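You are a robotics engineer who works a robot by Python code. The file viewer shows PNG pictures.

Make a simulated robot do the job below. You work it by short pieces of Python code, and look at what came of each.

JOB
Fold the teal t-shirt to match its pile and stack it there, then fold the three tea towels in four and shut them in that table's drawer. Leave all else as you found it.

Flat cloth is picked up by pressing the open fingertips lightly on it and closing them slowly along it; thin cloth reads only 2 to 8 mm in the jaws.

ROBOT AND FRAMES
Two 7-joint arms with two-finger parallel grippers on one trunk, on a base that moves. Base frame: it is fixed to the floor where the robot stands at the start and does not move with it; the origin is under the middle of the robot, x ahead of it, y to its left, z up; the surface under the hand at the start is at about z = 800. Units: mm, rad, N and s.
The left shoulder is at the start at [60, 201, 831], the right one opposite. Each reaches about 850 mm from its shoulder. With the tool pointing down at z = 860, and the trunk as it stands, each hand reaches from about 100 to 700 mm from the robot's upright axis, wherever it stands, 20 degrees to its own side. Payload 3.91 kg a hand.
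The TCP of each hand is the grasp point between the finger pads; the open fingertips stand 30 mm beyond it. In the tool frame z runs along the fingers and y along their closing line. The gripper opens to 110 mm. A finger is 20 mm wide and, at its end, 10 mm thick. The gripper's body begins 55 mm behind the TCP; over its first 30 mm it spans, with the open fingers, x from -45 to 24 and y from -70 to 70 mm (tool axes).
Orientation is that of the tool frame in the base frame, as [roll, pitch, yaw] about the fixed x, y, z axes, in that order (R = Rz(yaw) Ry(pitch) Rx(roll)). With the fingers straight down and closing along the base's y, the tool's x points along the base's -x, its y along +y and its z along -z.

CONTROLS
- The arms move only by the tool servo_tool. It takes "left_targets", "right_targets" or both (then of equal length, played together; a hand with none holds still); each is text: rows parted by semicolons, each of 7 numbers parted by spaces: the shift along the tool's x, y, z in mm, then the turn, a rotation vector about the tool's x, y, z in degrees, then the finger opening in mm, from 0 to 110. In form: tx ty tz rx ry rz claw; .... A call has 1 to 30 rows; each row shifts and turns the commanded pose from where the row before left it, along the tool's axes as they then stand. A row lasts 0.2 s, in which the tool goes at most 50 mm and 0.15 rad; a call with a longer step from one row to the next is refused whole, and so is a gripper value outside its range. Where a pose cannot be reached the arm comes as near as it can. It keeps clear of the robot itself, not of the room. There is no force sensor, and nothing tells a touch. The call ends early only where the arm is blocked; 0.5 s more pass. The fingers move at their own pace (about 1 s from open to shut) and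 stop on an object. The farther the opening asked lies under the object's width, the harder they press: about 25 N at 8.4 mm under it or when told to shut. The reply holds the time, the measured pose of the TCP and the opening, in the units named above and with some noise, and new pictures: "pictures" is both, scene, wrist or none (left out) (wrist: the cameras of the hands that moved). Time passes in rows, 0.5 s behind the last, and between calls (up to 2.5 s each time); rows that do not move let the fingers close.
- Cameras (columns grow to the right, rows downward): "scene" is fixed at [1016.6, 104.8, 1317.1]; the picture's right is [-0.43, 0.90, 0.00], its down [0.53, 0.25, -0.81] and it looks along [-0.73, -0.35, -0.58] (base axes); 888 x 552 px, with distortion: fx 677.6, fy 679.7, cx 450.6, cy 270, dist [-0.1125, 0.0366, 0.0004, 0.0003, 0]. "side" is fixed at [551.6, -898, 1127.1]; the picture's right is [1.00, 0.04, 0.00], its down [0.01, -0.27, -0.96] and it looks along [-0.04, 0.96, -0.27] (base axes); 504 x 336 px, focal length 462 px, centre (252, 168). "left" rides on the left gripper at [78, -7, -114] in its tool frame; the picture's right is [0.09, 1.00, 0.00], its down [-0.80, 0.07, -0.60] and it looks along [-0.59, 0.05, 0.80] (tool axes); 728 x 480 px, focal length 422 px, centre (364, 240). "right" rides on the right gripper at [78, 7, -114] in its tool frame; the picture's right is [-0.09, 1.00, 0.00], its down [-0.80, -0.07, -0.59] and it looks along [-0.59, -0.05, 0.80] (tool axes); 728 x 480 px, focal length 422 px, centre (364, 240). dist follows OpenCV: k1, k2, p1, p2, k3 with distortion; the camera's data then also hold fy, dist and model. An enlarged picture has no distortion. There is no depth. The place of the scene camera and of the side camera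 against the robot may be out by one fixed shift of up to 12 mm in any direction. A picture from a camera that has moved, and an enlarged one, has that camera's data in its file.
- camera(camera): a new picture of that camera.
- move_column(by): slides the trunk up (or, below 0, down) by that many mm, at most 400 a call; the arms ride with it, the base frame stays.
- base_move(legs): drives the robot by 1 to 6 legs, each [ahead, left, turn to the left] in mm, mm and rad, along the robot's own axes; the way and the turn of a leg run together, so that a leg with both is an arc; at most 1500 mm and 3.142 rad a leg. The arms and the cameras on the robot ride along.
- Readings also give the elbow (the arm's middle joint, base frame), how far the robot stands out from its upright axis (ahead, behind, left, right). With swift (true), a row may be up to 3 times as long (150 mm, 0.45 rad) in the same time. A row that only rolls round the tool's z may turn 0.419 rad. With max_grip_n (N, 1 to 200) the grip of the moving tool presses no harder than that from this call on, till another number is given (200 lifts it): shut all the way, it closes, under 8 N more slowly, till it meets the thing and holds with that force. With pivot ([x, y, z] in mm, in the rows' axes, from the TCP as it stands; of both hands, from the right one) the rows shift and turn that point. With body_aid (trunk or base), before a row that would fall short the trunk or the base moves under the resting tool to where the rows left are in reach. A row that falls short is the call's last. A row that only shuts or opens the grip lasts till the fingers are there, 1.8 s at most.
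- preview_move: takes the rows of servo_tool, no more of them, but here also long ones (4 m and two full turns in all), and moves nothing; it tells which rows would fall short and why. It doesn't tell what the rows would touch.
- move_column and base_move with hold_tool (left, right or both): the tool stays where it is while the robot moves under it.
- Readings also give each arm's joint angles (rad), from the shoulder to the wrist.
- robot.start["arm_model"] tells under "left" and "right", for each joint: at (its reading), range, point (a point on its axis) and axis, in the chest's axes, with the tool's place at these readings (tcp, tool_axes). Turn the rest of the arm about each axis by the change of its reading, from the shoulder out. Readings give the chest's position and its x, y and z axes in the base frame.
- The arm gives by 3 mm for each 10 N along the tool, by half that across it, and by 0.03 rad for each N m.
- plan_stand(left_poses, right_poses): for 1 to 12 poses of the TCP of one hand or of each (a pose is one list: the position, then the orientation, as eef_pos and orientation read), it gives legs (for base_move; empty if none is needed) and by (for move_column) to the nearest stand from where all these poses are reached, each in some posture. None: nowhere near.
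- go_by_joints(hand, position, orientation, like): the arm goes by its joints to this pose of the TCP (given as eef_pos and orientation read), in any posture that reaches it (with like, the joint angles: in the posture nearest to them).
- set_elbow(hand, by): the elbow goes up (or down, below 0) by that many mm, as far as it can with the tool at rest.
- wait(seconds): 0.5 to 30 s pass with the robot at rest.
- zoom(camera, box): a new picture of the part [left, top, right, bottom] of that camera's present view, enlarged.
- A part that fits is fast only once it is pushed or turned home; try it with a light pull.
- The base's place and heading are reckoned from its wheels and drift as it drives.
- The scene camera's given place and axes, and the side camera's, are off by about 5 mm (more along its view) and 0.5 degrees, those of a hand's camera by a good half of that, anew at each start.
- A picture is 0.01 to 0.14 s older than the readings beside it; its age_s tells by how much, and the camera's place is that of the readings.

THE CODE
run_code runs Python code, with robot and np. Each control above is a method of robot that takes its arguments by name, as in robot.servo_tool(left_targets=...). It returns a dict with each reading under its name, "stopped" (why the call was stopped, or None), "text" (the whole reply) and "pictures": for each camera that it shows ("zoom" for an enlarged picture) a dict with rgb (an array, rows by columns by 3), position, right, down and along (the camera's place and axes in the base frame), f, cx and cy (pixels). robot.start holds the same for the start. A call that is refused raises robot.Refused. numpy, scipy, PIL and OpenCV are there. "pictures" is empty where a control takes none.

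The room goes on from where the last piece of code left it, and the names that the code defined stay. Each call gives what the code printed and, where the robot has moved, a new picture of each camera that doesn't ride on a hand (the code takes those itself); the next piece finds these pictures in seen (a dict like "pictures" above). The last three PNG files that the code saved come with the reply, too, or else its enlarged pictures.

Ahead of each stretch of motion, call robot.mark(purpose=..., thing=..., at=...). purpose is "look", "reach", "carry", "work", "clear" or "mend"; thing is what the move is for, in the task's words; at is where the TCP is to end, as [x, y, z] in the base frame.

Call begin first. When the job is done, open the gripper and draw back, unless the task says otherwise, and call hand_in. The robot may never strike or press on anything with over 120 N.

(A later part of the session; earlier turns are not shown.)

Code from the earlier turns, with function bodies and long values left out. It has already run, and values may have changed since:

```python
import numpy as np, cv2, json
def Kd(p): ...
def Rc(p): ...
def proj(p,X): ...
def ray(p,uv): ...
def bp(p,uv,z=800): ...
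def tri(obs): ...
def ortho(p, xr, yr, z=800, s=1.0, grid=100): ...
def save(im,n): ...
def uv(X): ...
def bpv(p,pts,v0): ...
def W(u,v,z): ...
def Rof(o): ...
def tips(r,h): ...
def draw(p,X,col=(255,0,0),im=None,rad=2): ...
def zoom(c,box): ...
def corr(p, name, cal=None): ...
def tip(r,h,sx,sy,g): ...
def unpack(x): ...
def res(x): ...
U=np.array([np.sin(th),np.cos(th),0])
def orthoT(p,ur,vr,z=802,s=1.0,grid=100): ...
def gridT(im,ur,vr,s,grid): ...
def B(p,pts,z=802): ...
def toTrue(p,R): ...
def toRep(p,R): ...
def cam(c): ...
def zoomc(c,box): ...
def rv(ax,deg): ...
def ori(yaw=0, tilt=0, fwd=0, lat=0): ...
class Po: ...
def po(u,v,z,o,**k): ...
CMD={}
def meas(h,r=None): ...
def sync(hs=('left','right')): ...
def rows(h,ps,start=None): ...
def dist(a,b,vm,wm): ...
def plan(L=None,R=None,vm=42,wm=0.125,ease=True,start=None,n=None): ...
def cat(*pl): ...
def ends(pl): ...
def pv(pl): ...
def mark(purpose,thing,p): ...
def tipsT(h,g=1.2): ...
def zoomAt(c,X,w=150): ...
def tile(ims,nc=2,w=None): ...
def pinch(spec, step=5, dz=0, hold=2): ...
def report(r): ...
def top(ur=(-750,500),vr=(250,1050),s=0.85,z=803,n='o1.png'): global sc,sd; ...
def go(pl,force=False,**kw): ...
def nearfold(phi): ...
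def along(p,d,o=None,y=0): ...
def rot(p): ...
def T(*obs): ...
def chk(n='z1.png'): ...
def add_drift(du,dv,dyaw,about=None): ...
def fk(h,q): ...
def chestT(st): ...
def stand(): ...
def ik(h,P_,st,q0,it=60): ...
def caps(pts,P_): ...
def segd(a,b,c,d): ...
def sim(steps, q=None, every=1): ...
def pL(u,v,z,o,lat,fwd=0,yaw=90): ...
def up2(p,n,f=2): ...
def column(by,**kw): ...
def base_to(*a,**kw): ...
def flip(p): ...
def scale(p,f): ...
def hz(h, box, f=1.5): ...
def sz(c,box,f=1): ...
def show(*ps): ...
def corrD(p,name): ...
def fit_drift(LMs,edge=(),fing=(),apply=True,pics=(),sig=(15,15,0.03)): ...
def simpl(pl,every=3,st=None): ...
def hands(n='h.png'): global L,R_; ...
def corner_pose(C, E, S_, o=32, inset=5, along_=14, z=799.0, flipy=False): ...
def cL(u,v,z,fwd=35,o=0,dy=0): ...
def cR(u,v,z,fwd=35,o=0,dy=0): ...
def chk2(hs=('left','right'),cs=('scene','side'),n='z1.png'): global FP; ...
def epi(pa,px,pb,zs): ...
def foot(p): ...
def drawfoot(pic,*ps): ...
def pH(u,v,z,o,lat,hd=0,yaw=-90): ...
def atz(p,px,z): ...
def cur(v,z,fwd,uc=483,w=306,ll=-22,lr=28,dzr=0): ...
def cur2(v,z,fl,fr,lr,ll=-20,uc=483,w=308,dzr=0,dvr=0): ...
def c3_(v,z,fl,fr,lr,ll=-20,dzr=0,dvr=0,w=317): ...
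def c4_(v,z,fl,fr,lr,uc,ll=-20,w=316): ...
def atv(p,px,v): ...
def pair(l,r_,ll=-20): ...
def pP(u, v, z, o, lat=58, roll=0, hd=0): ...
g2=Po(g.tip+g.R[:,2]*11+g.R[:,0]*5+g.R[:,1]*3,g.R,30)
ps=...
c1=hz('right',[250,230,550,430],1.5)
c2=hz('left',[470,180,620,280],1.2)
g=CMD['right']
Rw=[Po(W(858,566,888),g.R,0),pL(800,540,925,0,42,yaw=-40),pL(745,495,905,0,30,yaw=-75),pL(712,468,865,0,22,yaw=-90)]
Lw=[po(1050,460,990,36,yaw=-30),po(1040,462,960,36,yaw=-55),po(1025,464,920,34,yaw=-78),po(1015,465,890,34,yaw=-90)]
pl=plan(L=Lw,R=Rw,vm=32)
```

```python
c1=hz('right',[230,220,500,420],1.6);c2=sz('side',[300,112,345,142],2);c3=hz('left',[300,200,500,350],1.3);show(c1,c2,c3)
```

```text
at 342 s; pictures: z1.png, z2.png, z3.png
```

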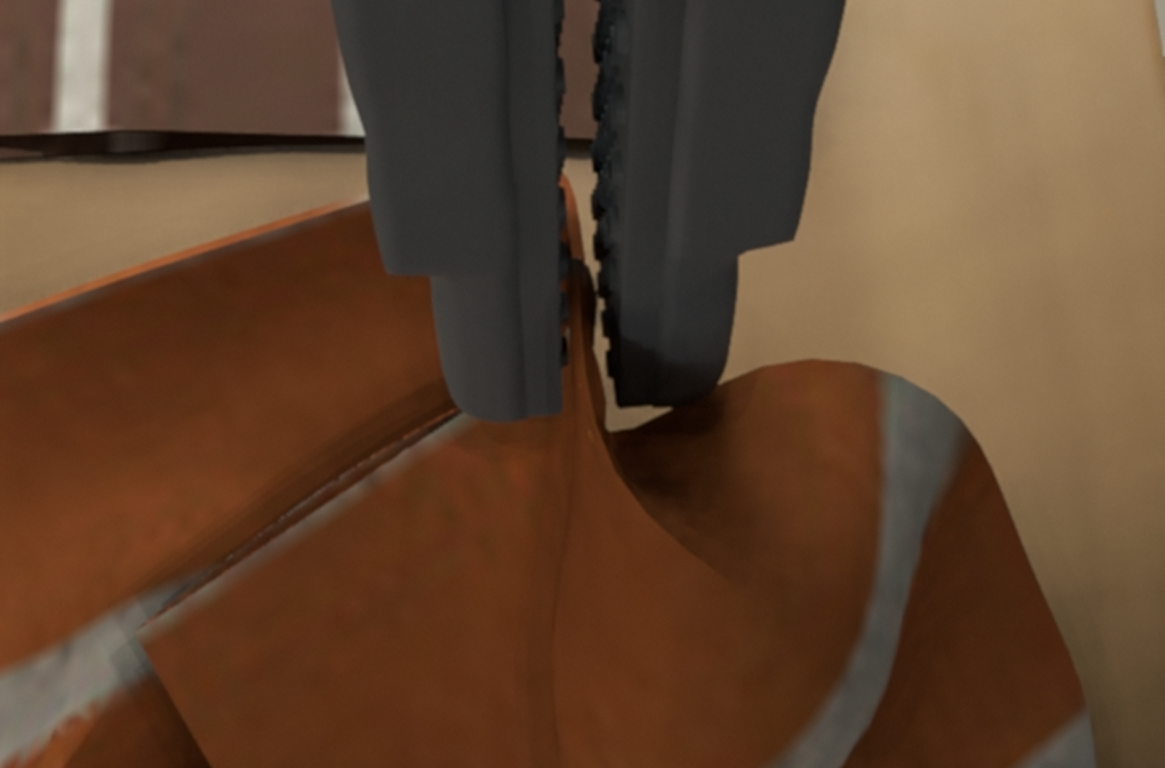

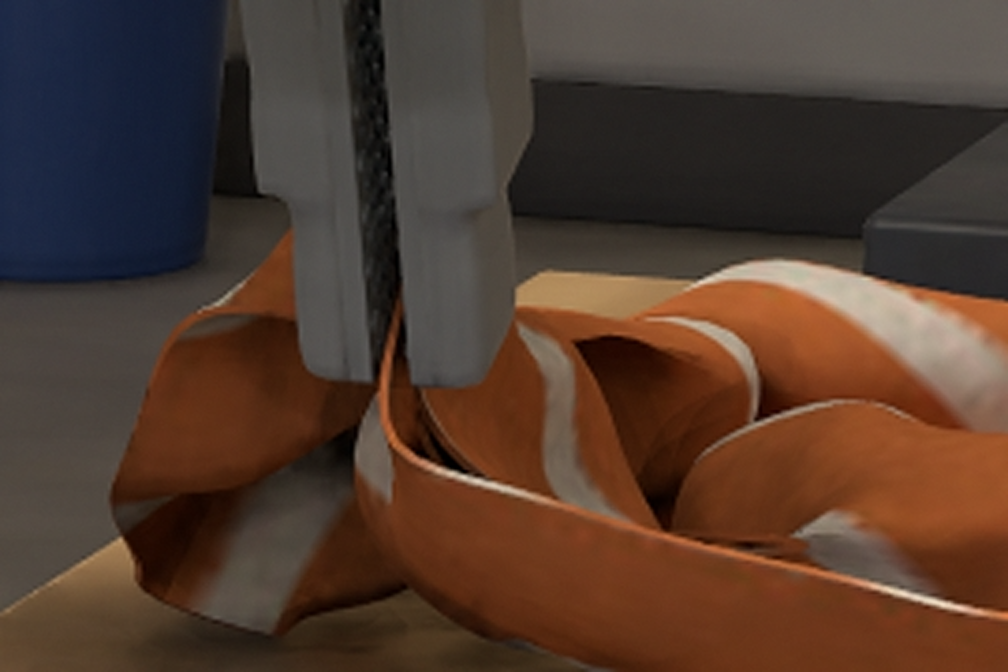

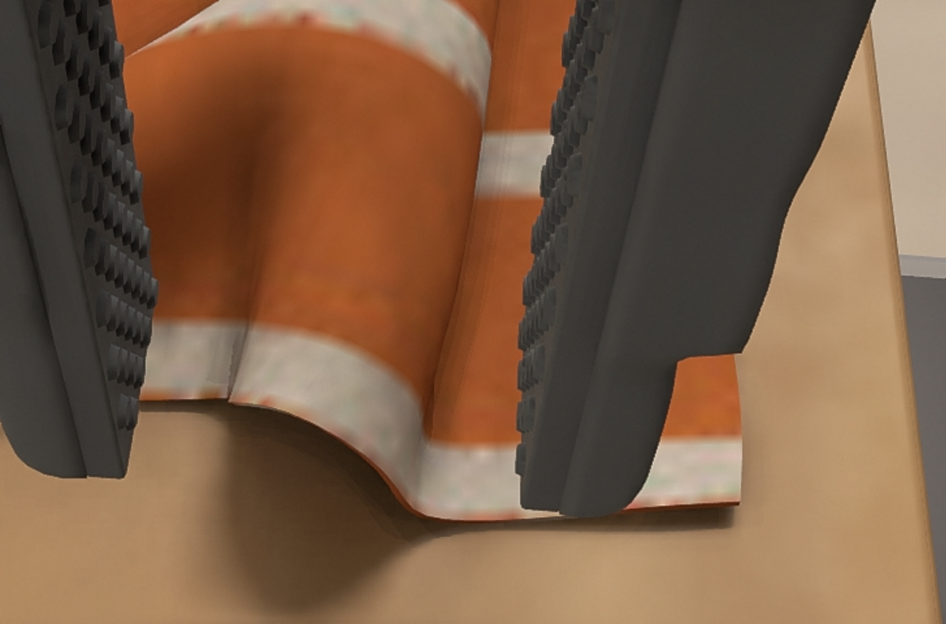

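```python
Rp=B(c3,[(740,503),(737,355),(430,521),(740,437),(490,440),(510,197),(510,132)],802);print(Rp)
gL,yw,f=corner_pose(Rp[0],Rp[0]+(Rp[5]-Rp[4]),Rp[2],o=36,inset=3,along_=16,z=799);print(yw,uv(gL.tip))
save(drawfoot(c3,gL),'z1.png')
```

```text
[[978.6 406.8 802. ]
 [953.9 406.  802. ]
 [985.2 451.  802. ]
 [967.8 406.3 802. ]
 [971.5 442.9 802. ]
 [927.4 441.1 802. ]
 [914.1 441.4 802. ]]
-92.33730585912376 [[961.8 427.1 799. ]]
at 342 s; pictures: z1.png
```

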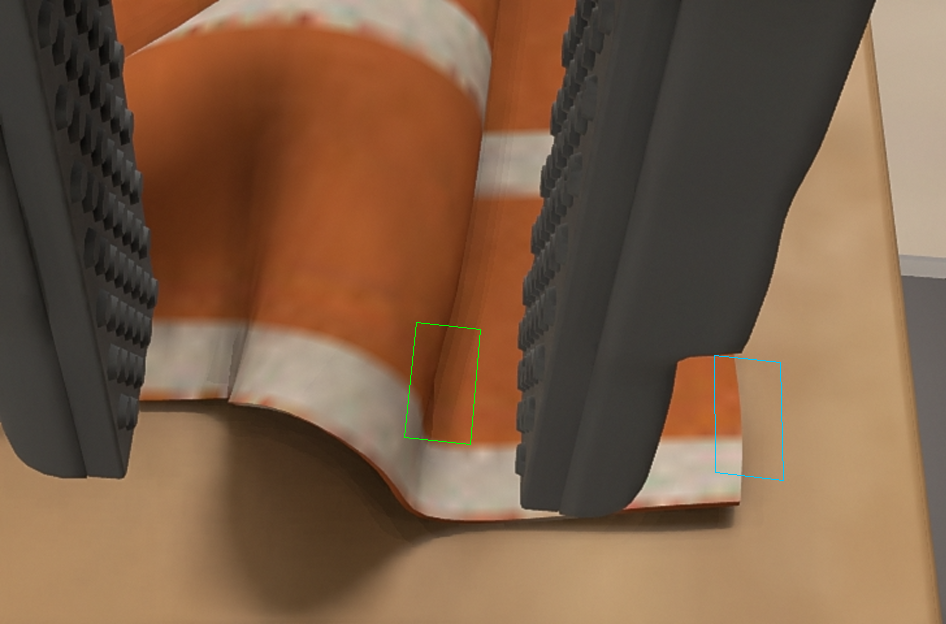

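```python
def pinch2(spec,step=4.5,rise=4):
    out={};n=int(max(CMD[h].o for h in spec)/step)
    for h,f in spec.items():
        a=CMD[h];ps=[]
        for i in range(1,n+1):
            o=a.o*(1-i/n);ps.append(Po(a.tip+a.R[:,1]*f*(a.o-max(o,5))/2,a.R,o))
        out[h]=ps+[ps[-1].mv(z=0.3),ps[-1].mv(z=rise/2),ps[-1].mv(z=rise),ps[-1].mv(z=rise+0.3)]
    return out
gL,yw,f=corner_pose(Rp[0],Rp[0]+(Rp[5]-Rp[4]),Rp[2],o=33,inset=-4,along_=15,z=799.3)
mark('reach','orange tea towel',gL)
go(plan(L=[gL.mv(z=30),gL],vm=30))
show(hz('left',[270,230,480,390],1.2))
```

```text
t 343.9 stopped None | chest [786.6 110.  929.2] hd -2.6
  left tip(u,v,z)=[961.7 418.2 802. ] dir=[-0.     0.006 -1.   ] y=[-0.035  0.999  0.006] o=33.5 err [-1.4 -0.5  2.7] elb [1051.   262.1 1256.9] q [-0.88  0.21 -0.7   2.29 -0.3   0.78 -1.19]
  right tip(u,v,z)=[712.2 470.8 864.7] dir=[ 0.373  0.    -0.928] y=[0.003 1.    0.001] o=3.4 err [ 0.2  2.8 -0.3] elb [ 496.3  262.9 1246.7] q [-0.37  0.22 -0.08  2.04  0.06  0.87  1.81]
at 344 s; pictures: scene, side, z1.png
```

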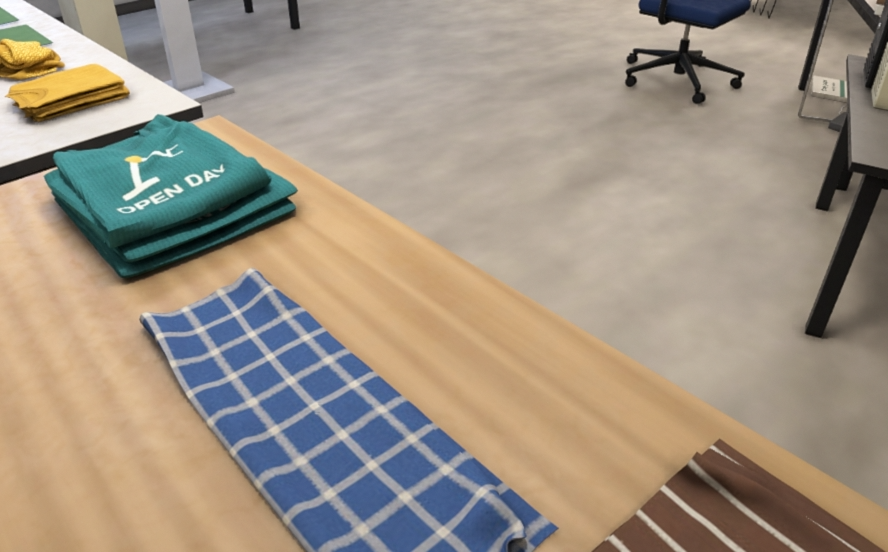

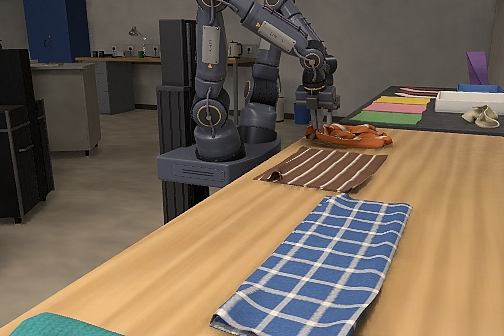

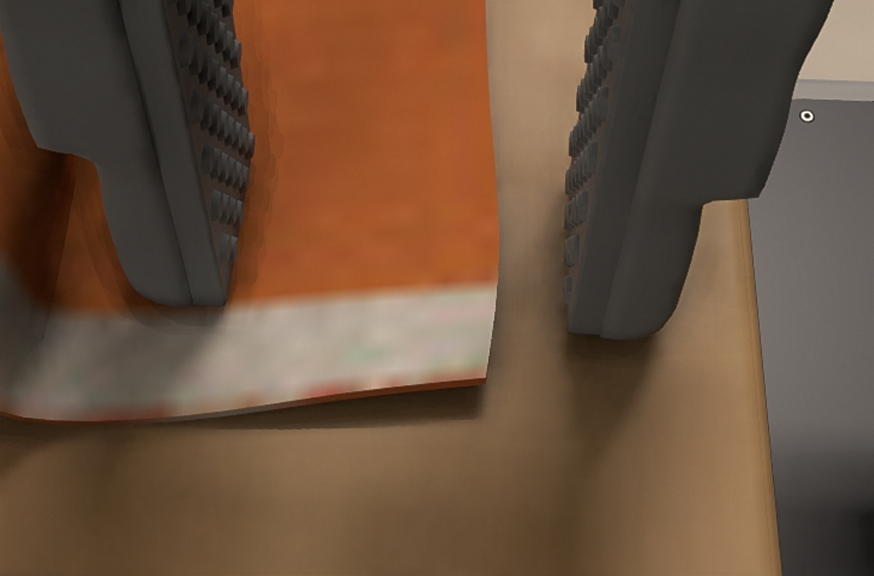

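```python
go(pinch2({'left':1}))
show(hz('left',[270,230,480,390],1.2))
```

```text
t 351.8 stopped None | chest [786.7 110.4 929. ] hd -2.6
  left tip(u,v,z)=[962.  432.7 803.6] dir=[-0.003 -0.002 -1.   ] y=[-0.038  0.999 -0.002] o=1.8 err [-0.6  0.1  0. ] elb [1041.7  269.5 1257.5] q [-0.85  0.24 -0.69  2.24 -0.27  0.8  -1.23]
  right tip(u,v,z)=[712.1 471.2 864.8] dir=[ 0.373  0.001 -0.928] y=[0.002 1.    0.001] o=3.4 err [ 0.1  3.2 -0.2] elb [ 494.7  260.8 1247.6] q [-0.37  0.22 -0.08  2.04  0.06  0.87  1.81]
at 352 s; pictures: scene, side, z1.png
```

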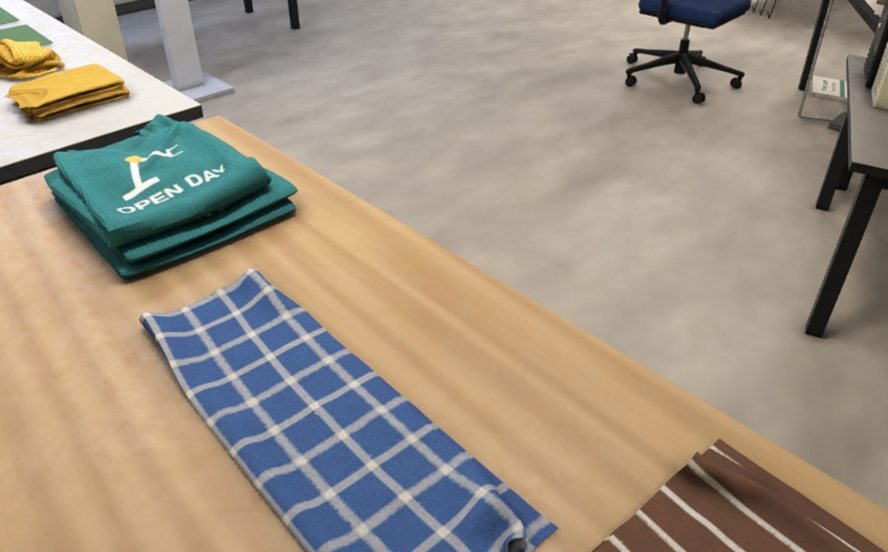

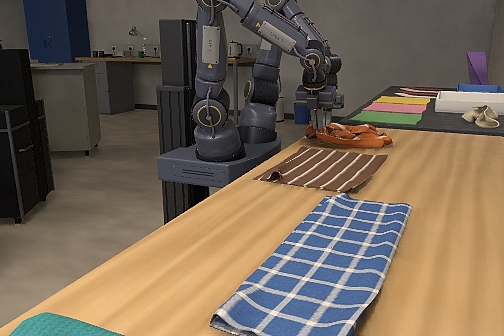

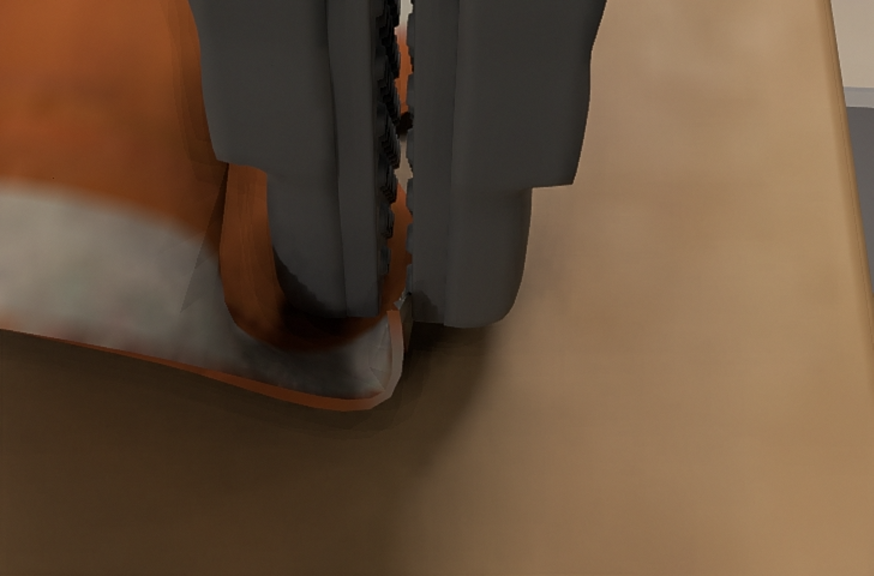

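```python
s1=sz('side',[300,100,420,180],2);c1=hz('right',[0,240,360,480],1.5)
print(B(s1,[(430,395),(560,403),(680,403)],801))
for px in [(430,331),(560,322),(690,325)]:
    d=ray(s1,[px])[0];o=s1['position'];X=np.array([o+d*(uu-o@U)/(d@U) for uu in (740,770,800,830)]);print(px,np.round(uv(X)).tolist(),np.round(proj(c1,X)).tolist())
show(s1,c1)
```

```text
[[761.7 562.4 801. ]
 [766.9 608.9 801. ]
 [783.5 649.3 801. ]]
(430, 331) [[740.0, 565.0, 830.0], [770.0, 559.0, 823.0], [800.0, 554.0, 817.0], [830.0, 548.0, 810.0]] [[447.0, 492.0], [499.0, 707.0], [552.0, 925.0], [606.0, 1146.0]]
(560, 322) [[740.0, 611.0, 837.0], [770.0, 606.0, 830.0], [800.0, 602.0, 824.0], [830.0, 597.0, 818.0]] [[76.0, 527.0], [120.0, 756.0], [166.0, 987.0], [211.0, 1223.0]]
(690, 325) [[740.0, 657.0, 839.0], [770.0, 653.0, 833.0], [800.0, 649.0, 827.0], [830.0, 645.0, 821.0]] [[-292.0, 560.0], [-258.0, 796.0], [-223.0, 1036.0], [-187.0, 1280.0]]
at 352 s; pictures: z1.png, z2.png
```

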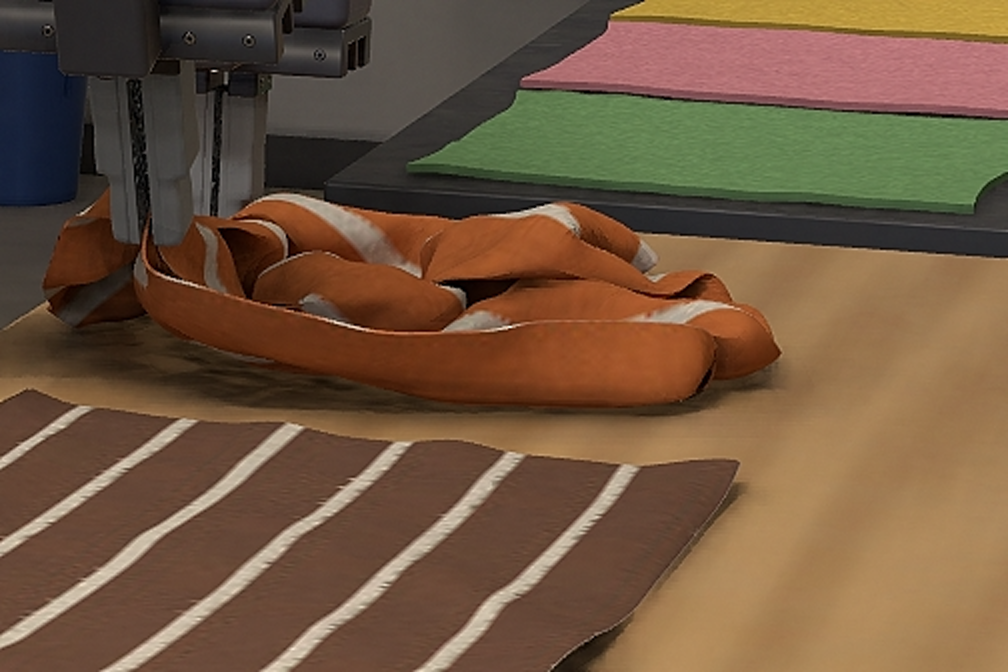

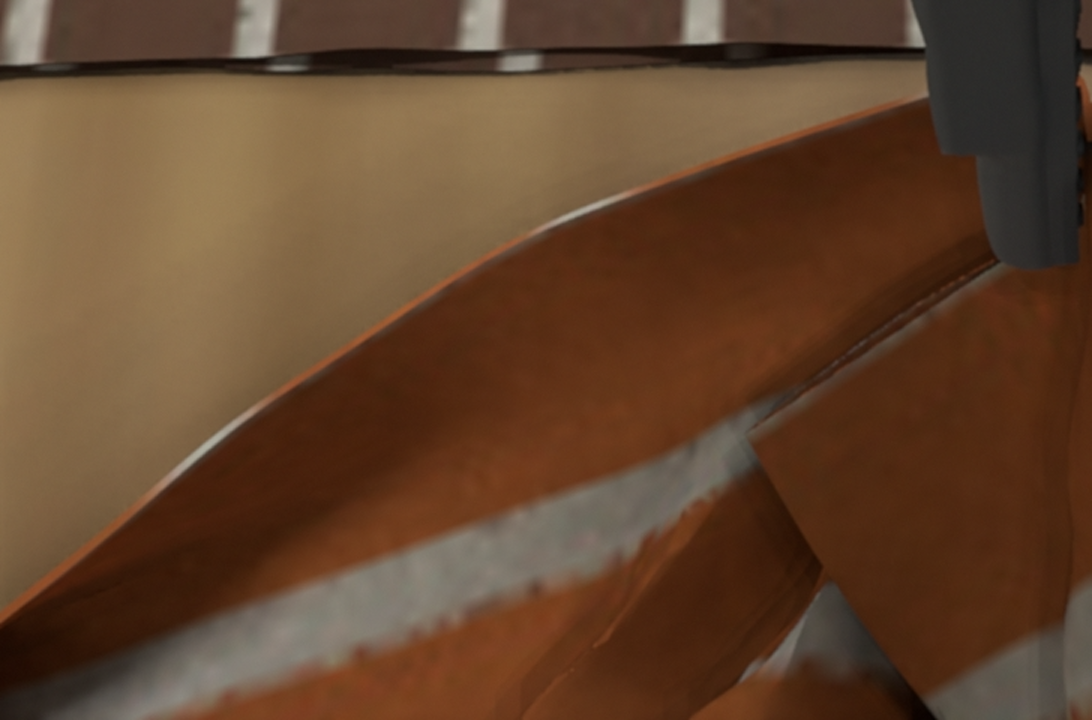

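```python
pin=pL(779,606,801,0,-12,yaw=-90)
pl=plan(L=[pL(945,455,875,0,-4,yaw=-90),pL(840,560,895,0,-10,yaw=-90),pin.mv(z=50),pin.mv(z=12)],vm=36);simpl(pl,4)
mark('mend','orange tea towel',pin)
go(pl)
hands();show(sz('side',[300,100,420,180],2))
```

```text
0  l e0 q[-0.9  0.2 -0.7  2.2 -0.3  0.9 -1.2] elb[1056  211 1257] | r e0 q[-0.4  0.2 -0.1  2.   0.1  0.9  1.8] elb[ 496  236 1248] | gap 156
4  l e0 q[-0.9  0.3 -0.6  1.8 -0.   1.1 -1.3] elb[1015  246 1257] | r e0 q[-0.4  0.2 -0.1  2.   0.1  0.9  1.8] elb[ 496  236 1248] | gap 100
8  l e0 q[-0.7  0.7 -0.5  1.4  0.2  1.1 -1.3] elb[ 928  338 1216] | r e0 q[-0.4  0.2 -0.1  2.   0.1  0.9  1.8] elb[ 496  236 1248] | gap 71
10  l e0 q[-0.7  0.8 -0.5  1.5  0.2  1.  -1.3] elb[ 920  355 1204] | r e0 q[-0.4  0.2 -0.1  2.   0.1  0.9  1.8] elb[ 496  236 1248] | gap 69
t 354.5 stopped None | chest [784.8 111.5 926.8] hd -2.6
  left tip(u,v,z)=[778.7 606.7 814.8] dir=[-0.207 -0.003 -0.978] y=[ 0.004  1.    -0.004] o=1.8 err [-0.3  0.7  1.8] elb [ 916.8  390.5 1205.6] q [-0.71  0.79 -0.47  1.49  0.24  0.98 -1.34]
  right tip(u,v,z)=[711.9 470.8 864.9] dir=[ 0.374  0.    -0.928] y=[0.003 1.    0.001] o=3.4 err [-0.1  2.8 -0.1] elb [ 496.   262.3 1249.4] q [-0.37  0.22 -0.08  2.04  0.06  0.87  1.81]
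at 355 s; pictures: scene, side, h.png, z1.png
```

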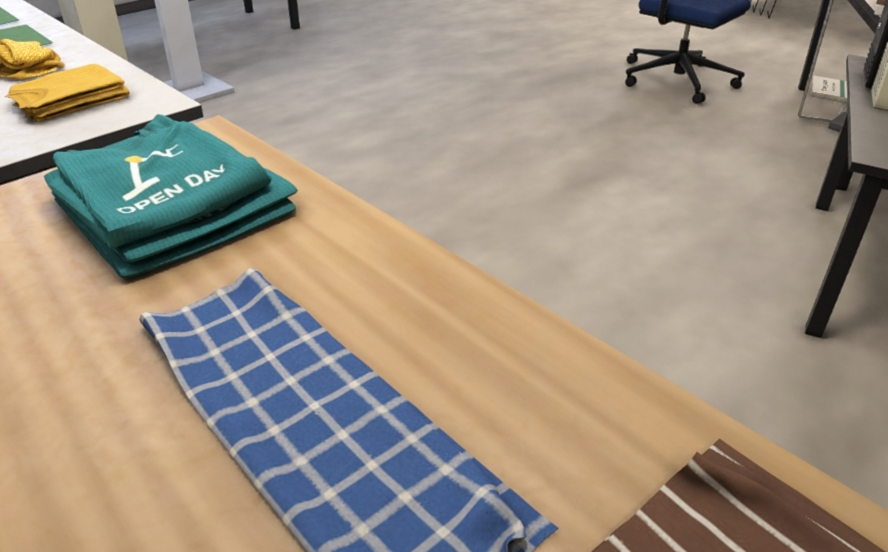

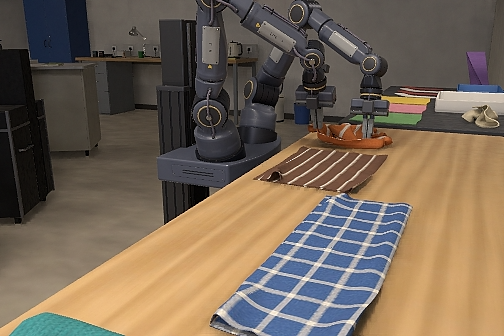

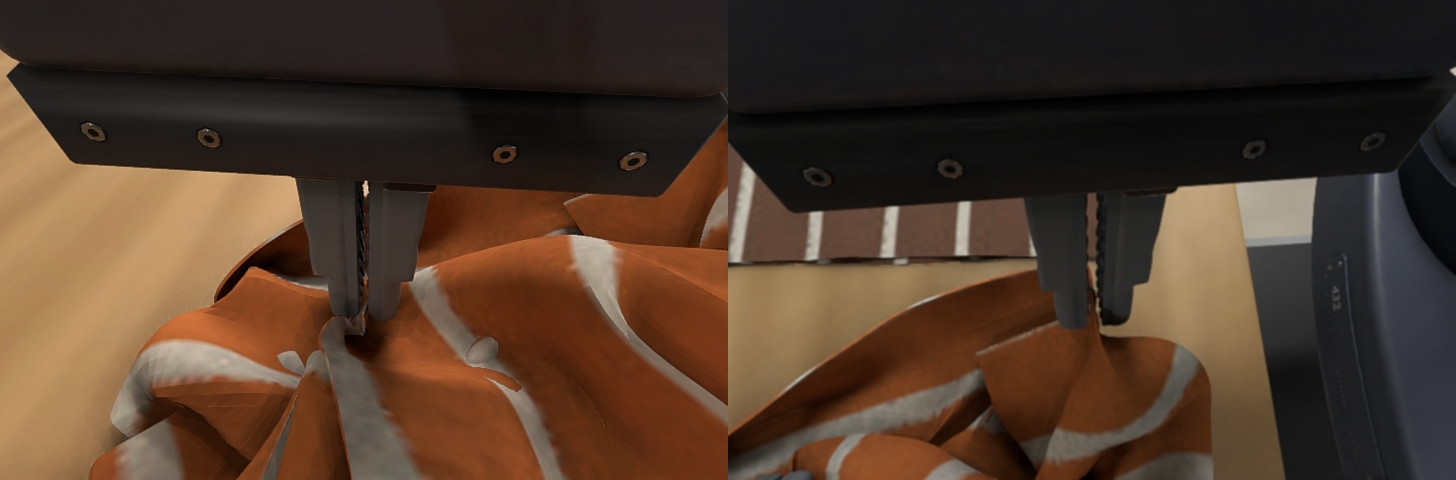

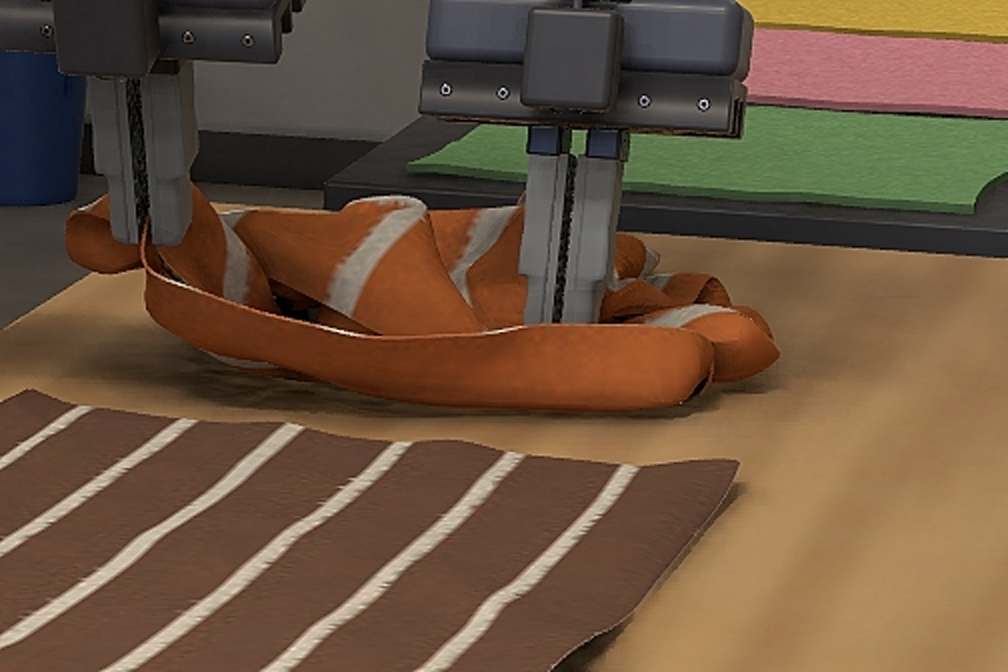

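```python
pin=pL(774,606,801.5,0,-12,yaw=-90)
go({'left':[pin.mv(u=2,z=5),pin]})
g=CMD['right']
ps=[g.mv(u=-0.44*k,v=-0.9*k,z=dz) for k,dz in((0.5,-1),(2,-2),(5,-3),(10,-3),(16,-2),(22,-1),(28,0),(34,1),(40,2))]
go({'right':ps},max_grip_n=3)
c1=hz('right',[180,220,500,440],1.4);show(c1,sz('side',[290,100,410,180],2))
```

```text
t 355.4 stopped None | chest [784.9 111.  927. ] hd -2.6
  left tip(u,v,z)=[774.  605.8 805.9] dir=[-0.206 -0.001 -0.979] y=[ 0.004  1.    -0.002] o=1.8 err [-0.  -0.2  4.4] elb [ 913.5  397.1 1202.7] q [-0.71  0.81 -0.46  1.49  0.24  0.96 -1.34]
  right tip(u,v,z)=[711.3 468.2 863.9] dir=[ 0.373  0.002 -0.928] y=[0.003 1.    0.003] o=3.4 err [-0.7  0.2 -1.1] elb [ 496.   262.3 1249.4] q [-0.37  0.22 -0.08  2.04  0.06  0.87  1.81]
t 357.7 stopped None | chest [784.8 111.1 926.8] hd -2.6
  left tip(u,v,z)=[773.1 606.  806.7] dir=[-0.208 -0.002 -0.978] y=[ 0.004  1.    -0.003] o=1.8 err [-0.9  0.   5.2] elb [ 913.5  397.1 1202.7] q [-0.7   0.81 -0.46  1.49  0.24  0.96 -1.34]
  right tip(u,v,z)=[694.6 432.6 866.7] dir=[ 0.374  0.006 -0.928] y=[0.001 1.    0.007] o=6.6 err [ 0.2  0.6 -0.3] elb [ 480.7  219.5 1248.4] q [-0.36  0.09 -0.09  2.16  0.05  0.88  1.81]
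at 358 s; pictures: scene, side, z1.png, z2.png
```

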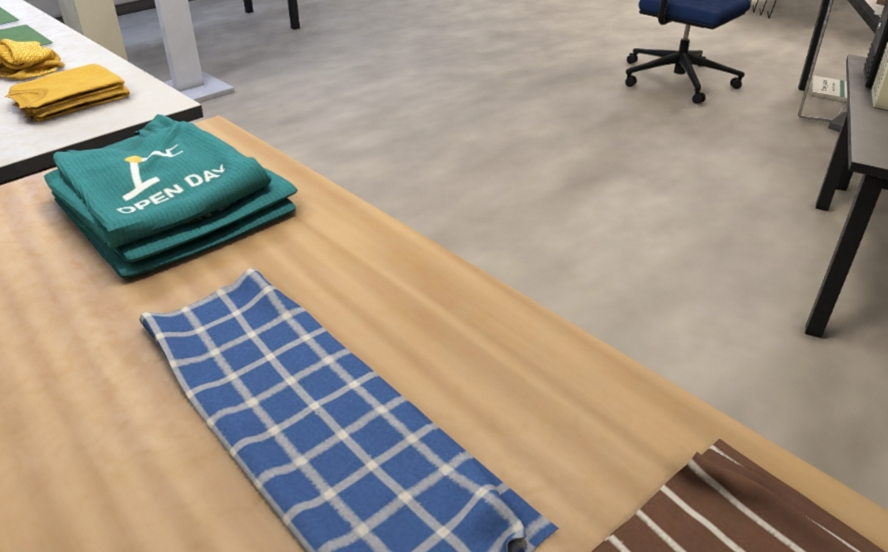

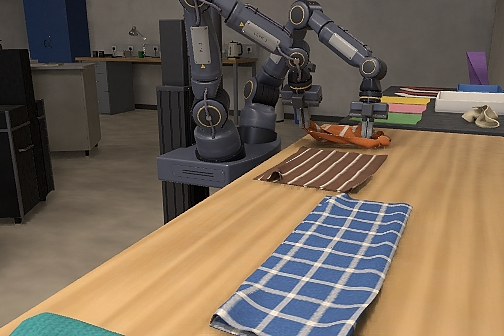

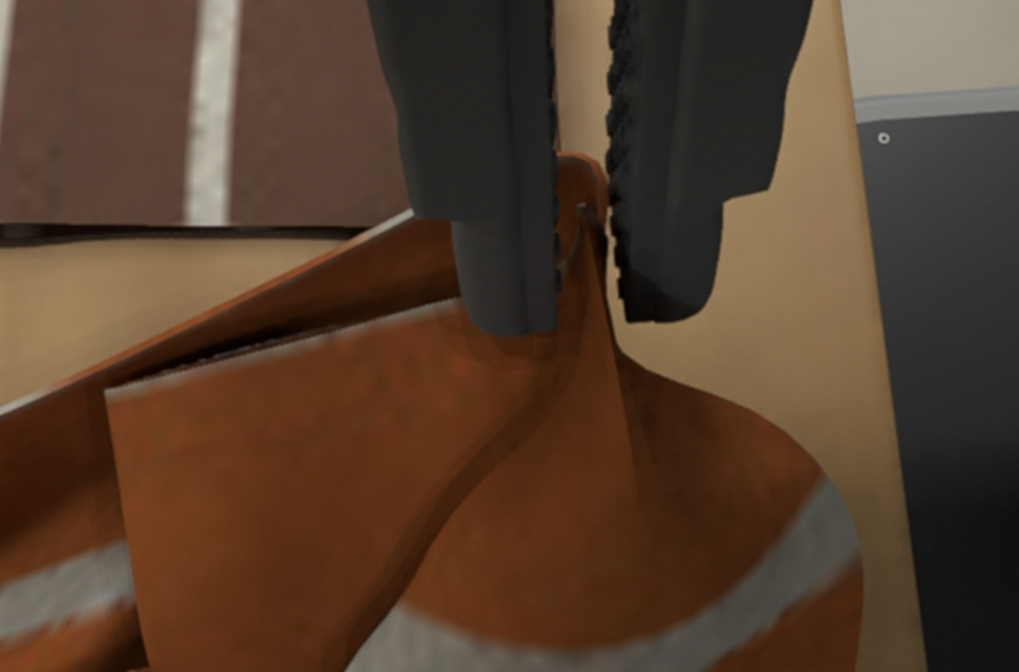

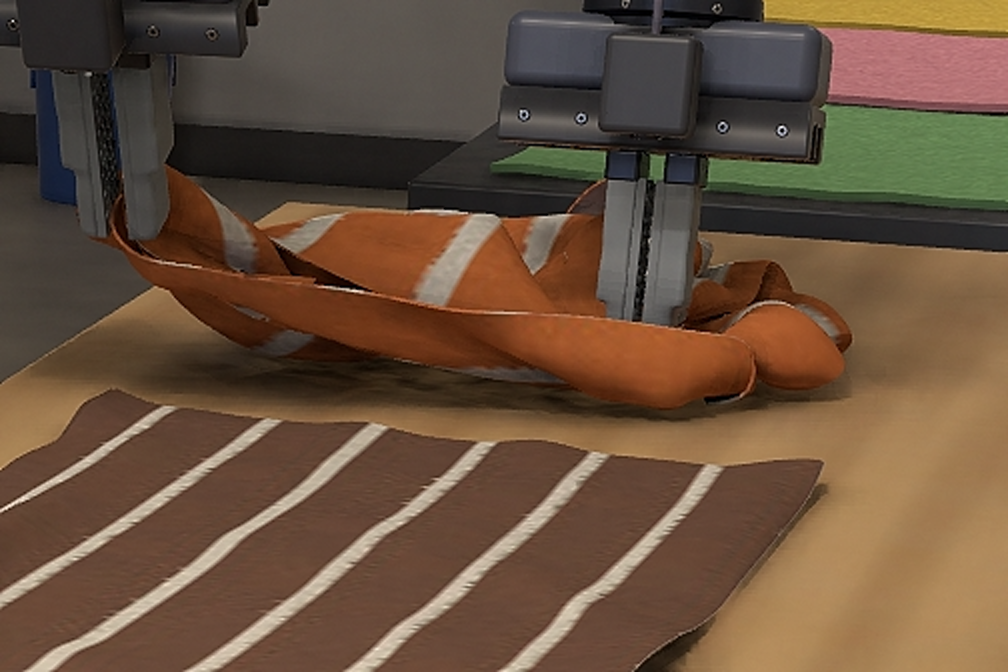

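```python
g=CMD['right']
ps=[g.mv(u=-0.44*k,v=-0.9*k,z=0.2*k) for k in(4,8,13,18,22)]
go({'right':ps})
c1=hz('right',[180,220,500,440],1.4);show(c1,sz('side',[280,100,400,180],2))
```

```text
t 359.7 stopped None | chest [785.5 109.5 927.7] hd -2.6
  left tip(u,v,z)=[773.2 606.5 806.7] dir=[-0.208  0.    -0.978] y=[ 0.004  1.    -0.001] o=1.8 err [-0.8  0.5  5.2] elb [ 911.1  397.5 1200.1] q [-0.7   0.81 -0.46  1.49  0.24  0.96 -1.34]
  right tip(u,v,z)=[683.3 412.7 870. ] dir=[ 0.375  0.001 -0.927] y=[-0.001  1.     0.001] o=3.1 err [-1.4  0.5 -1.4] elb [ 473.3  196.6 1244.9] q [-0.36  0.02 -0.09  2.21  0.04  0.9   1.81]
at 360 s; pictures: scene, side, z1.png, z2.png
```

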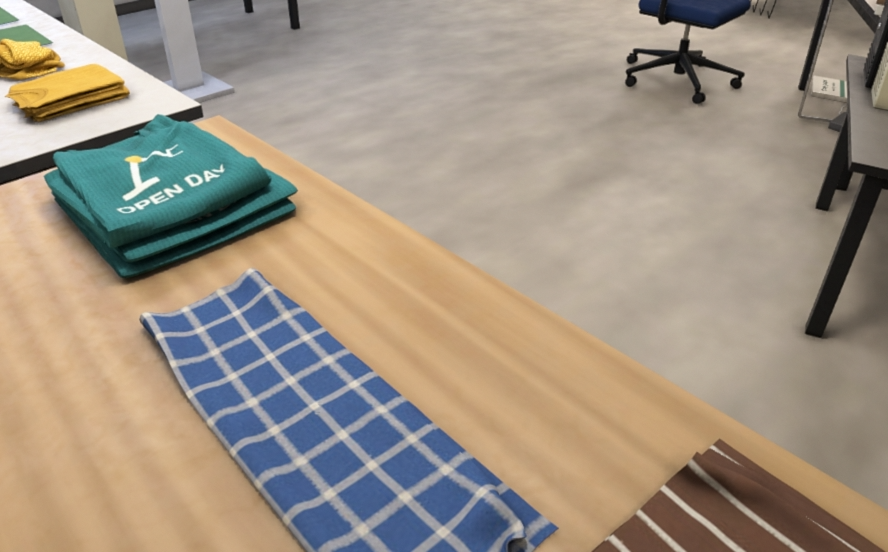

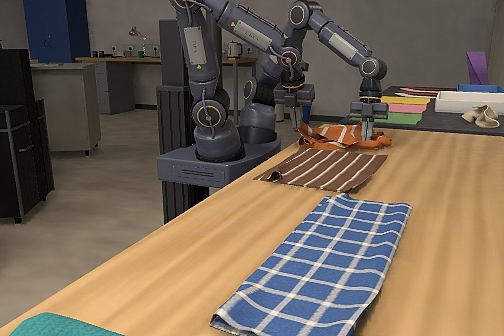

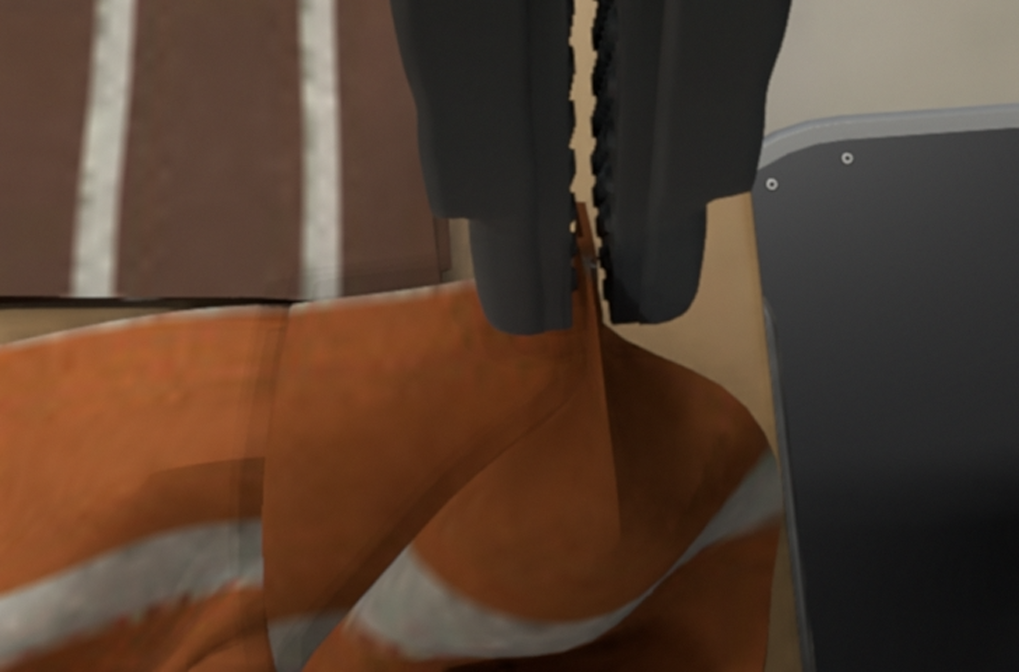

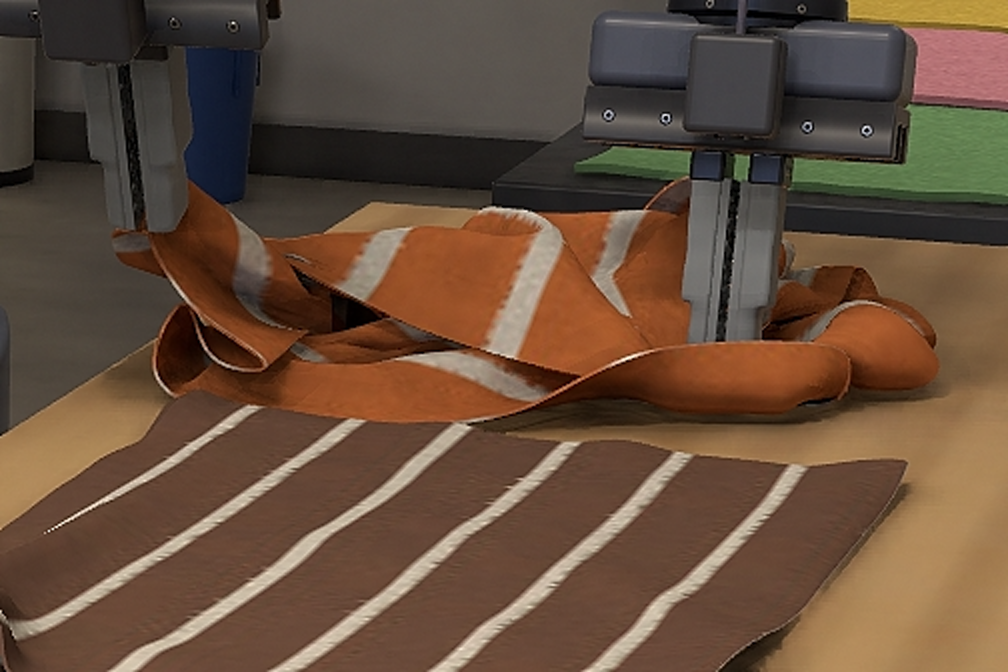

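```python
g=CMD['right']
go({'right':[g.mv(u=1,v=1.5),g.mv(u=3,v=5,z=1)]},max_grip_n=200)
def both(l,r_): return pL(l[0],l[1],l[2],0,l[4],fwd=l[3],yaw=-90),pL(r_[0],r_[1],r_[2],0,r_[4],fwd=r_[3],yaw=-90)
ws=[both((810,590,880,3,-12),(705,435,905,3,20)),both((950,545,1020,15,-12),(725,470,1030,15,16)),both((1040,480,1190,35,-12),(742,465,1190,35,14)),both((1056,440,1328,52,-12),(744,440,1328,52,14))]
pl=plan(L=[w[0] for w in ws],R=[w[1] for w in ws],vm=40)
print([int(np.linalg.norm(a.tip-b.tip)) for a,b in zip(pl['left'],pl['right'])]);simpl(pl,5)
mark('work','orange tea towel',ws[-1][0])
r=go(pl)
if r: robot.wait(seconds=0.6)
hands();show(sz('side',[240,0,444,170],2))
```

```text
t 360.7 stopped None | chest [785.5 109.5 927.7] hd -2.6
  left tip(u,v,z)=[773.2 606.5 806.7] dir=[-0.208  0.    -0.978] y=[ 0.004  1.    -0.001] o=1.8 err [-0.8  0.5  5.2] elb [ 911.1  397.5 1200.1] q [-0.7   0.81 -0.46  1.49  0.24  0.96 -1.34]
  right tip(u,v,z)=[687.4 419.  872.7] dir=[ 0.376 -0.002 -0.927] y=[ 0.001  1.    -0.001] o=2.6 err [-0.3  1.8  0.3] elb [ 475.5  205.1 1247.4] q [-0.36  0.04 -0.09  2.19  0.05  0.91  1.81]
[209, 195, 187, 186, 192, 203, 219, 234, 247, 260, 273, 285, 294, 300, 305, 309, 311, 312]
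0  l e0 q[-0.7  0.8 -0.5  1.5  0.2  1.  -1.3] elb[ 923  347 1208] | r e0 q[-0.4  0.  -0.1  2.2  0.   0.9  1.8] elb[ 473  179 1247] | gap 104
5  l e0 q[-0.8  0.3 -0.6  1.6 -0.   1.1 -1.4] elb[1029  233 1257] | r e0 q[-0.5  0.   0.   1.9 -0.1  1.1  2.1] elb[ 470  169 1246] | gap 124
10  l e0 q[-1.  -0.2 -0.6  1.6 -0.4  1.4 -1.3] elb[1153  133 1219] | r e0 q[-0.6 -0.   0.2  1.6 -0.3  1.3  2.3] elb[ 461  155 1242] | gap 188
15  l e0 q[-1.  -0.3 -0.2  1.2 -0.6  1.6 -1.3] elb[1187  111 1193] | r e0 q[-0.8  0.   0.4  1.2 -0.7  1.5  2.4] elb[ 469  167 1245] | gap 217
17  l e0 q[-1.  -0.3 -0.1  1.1 -0.7  1.7 -1.3] elb[1179  118 1201] | r e0 q[-0.9  0.1  0.4  1.1 -0.8  1.6  2.3] elb[ 480  177 1249] | gap 219
t 365.4 stopped None | chest [787.4 109.  928.3] hd -2.6
  left tip(u,v,z)=[1057.   439.6 1328.1] dir=[-0.21   0.77  -0.602] y=[0.002 0.617 0.787] o=1.9 err [ 1.  -0.4  0.1] elb [1178.6  167.2 1200. ] q [-0.99 -0.3  -0.12  1.05 -0.68  1.7  -1.3 ]
  right tip(u,v,z)=[ 745.6  441.8 1328. ] dir=[ 0.245  0.763 -0.598] y=[-0.     0.616  0.787] o=2.4 err [ 1.6  1.8 -0. ] elb [ 483.2  203.8 1247.4] q [-0.83  0.05  0.46  1.08 -0.83  1.63  2.34]
at 367 s; pictures: scene, side, h.png, z1.png
```

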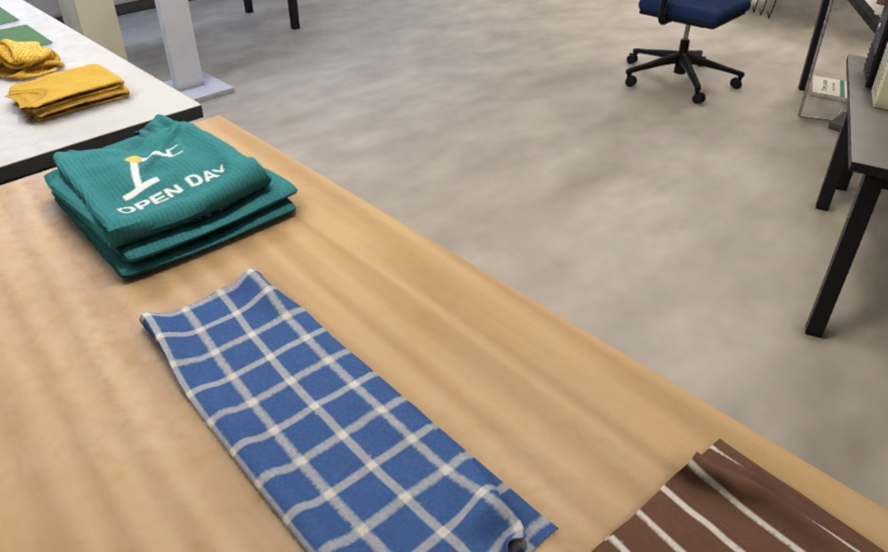

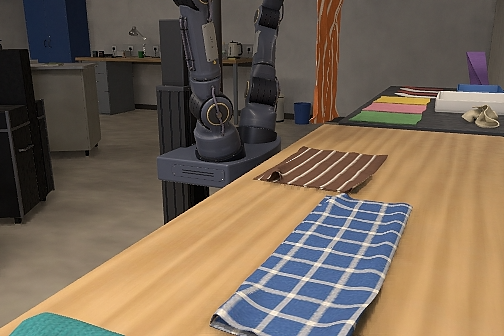

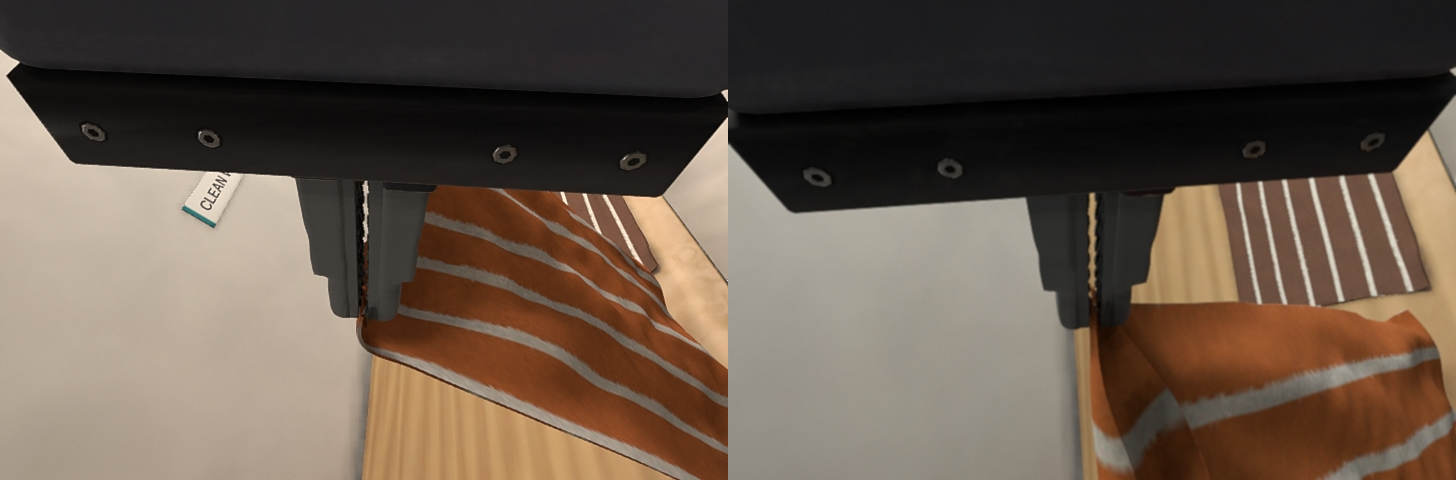

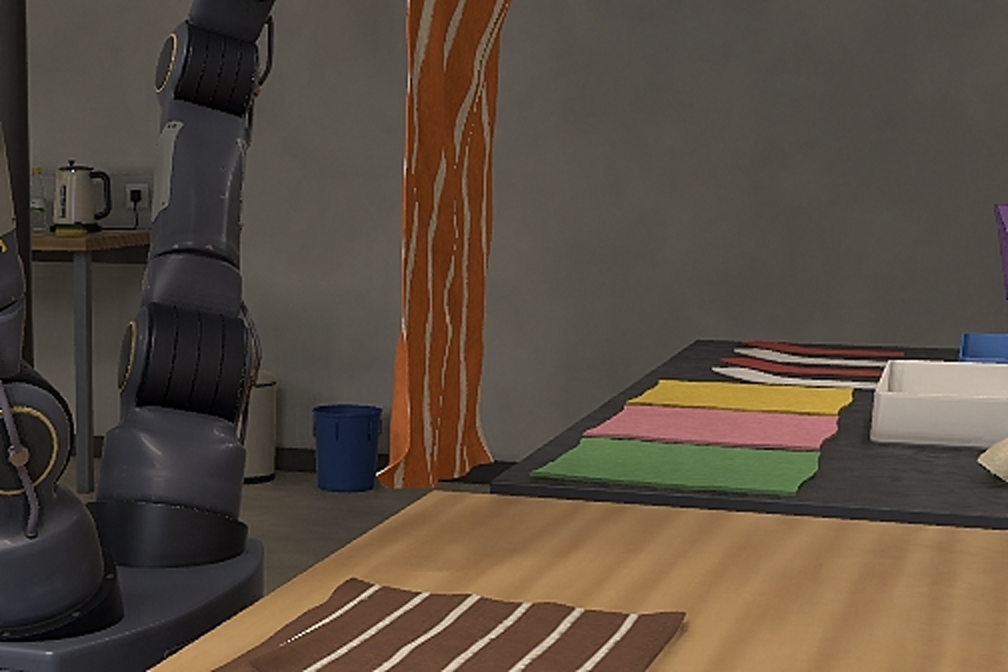

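```python
s1=sz('side',[300,100,360,140],2);show(s1)
def atu(p,px,uu):
    d=ray(p,[px])[0];o=p['position'];return np.round(uv(o+d*(uu-o@U)/(d@U))[0])
```

```text
at 369 s; pictures: z1.png
```

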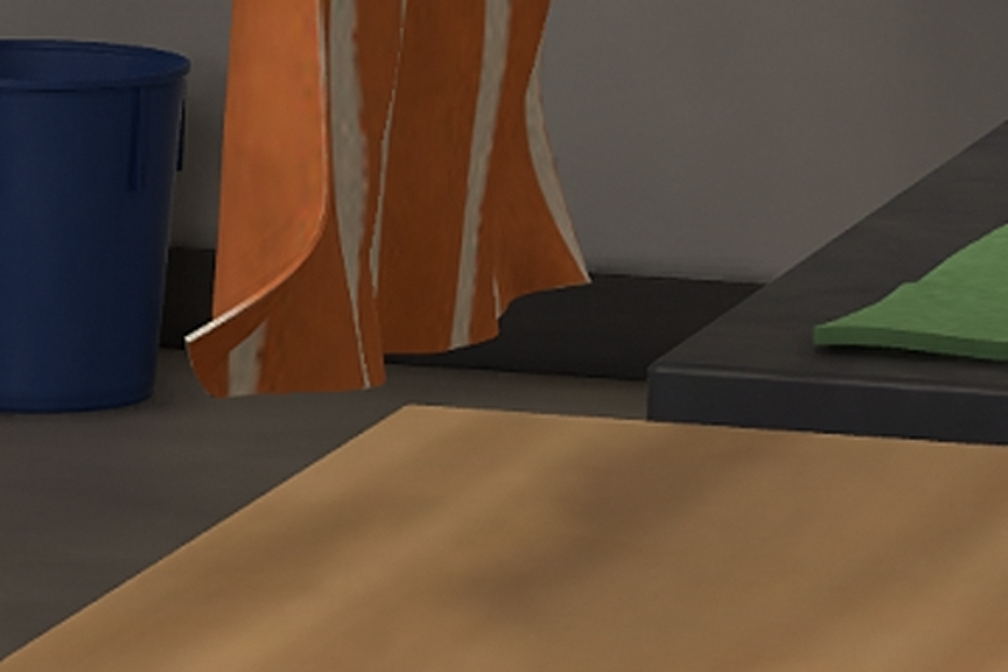

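```python
for px,uu in [((186,340),735),((245,395),780),((370,388),840),((460,350),955),((500,330),1010),((590,283),1065)]: print(atu(s1,px,uu))
```

```text
[735. 439. 881.]
[780. 438. 863.]
[840. 446. 855.]
[955. 435. 844.]
[1010.  430.  839.]
[1065.  436.  841.]
at 369 s; pictures: none, as the robot has not moved
```

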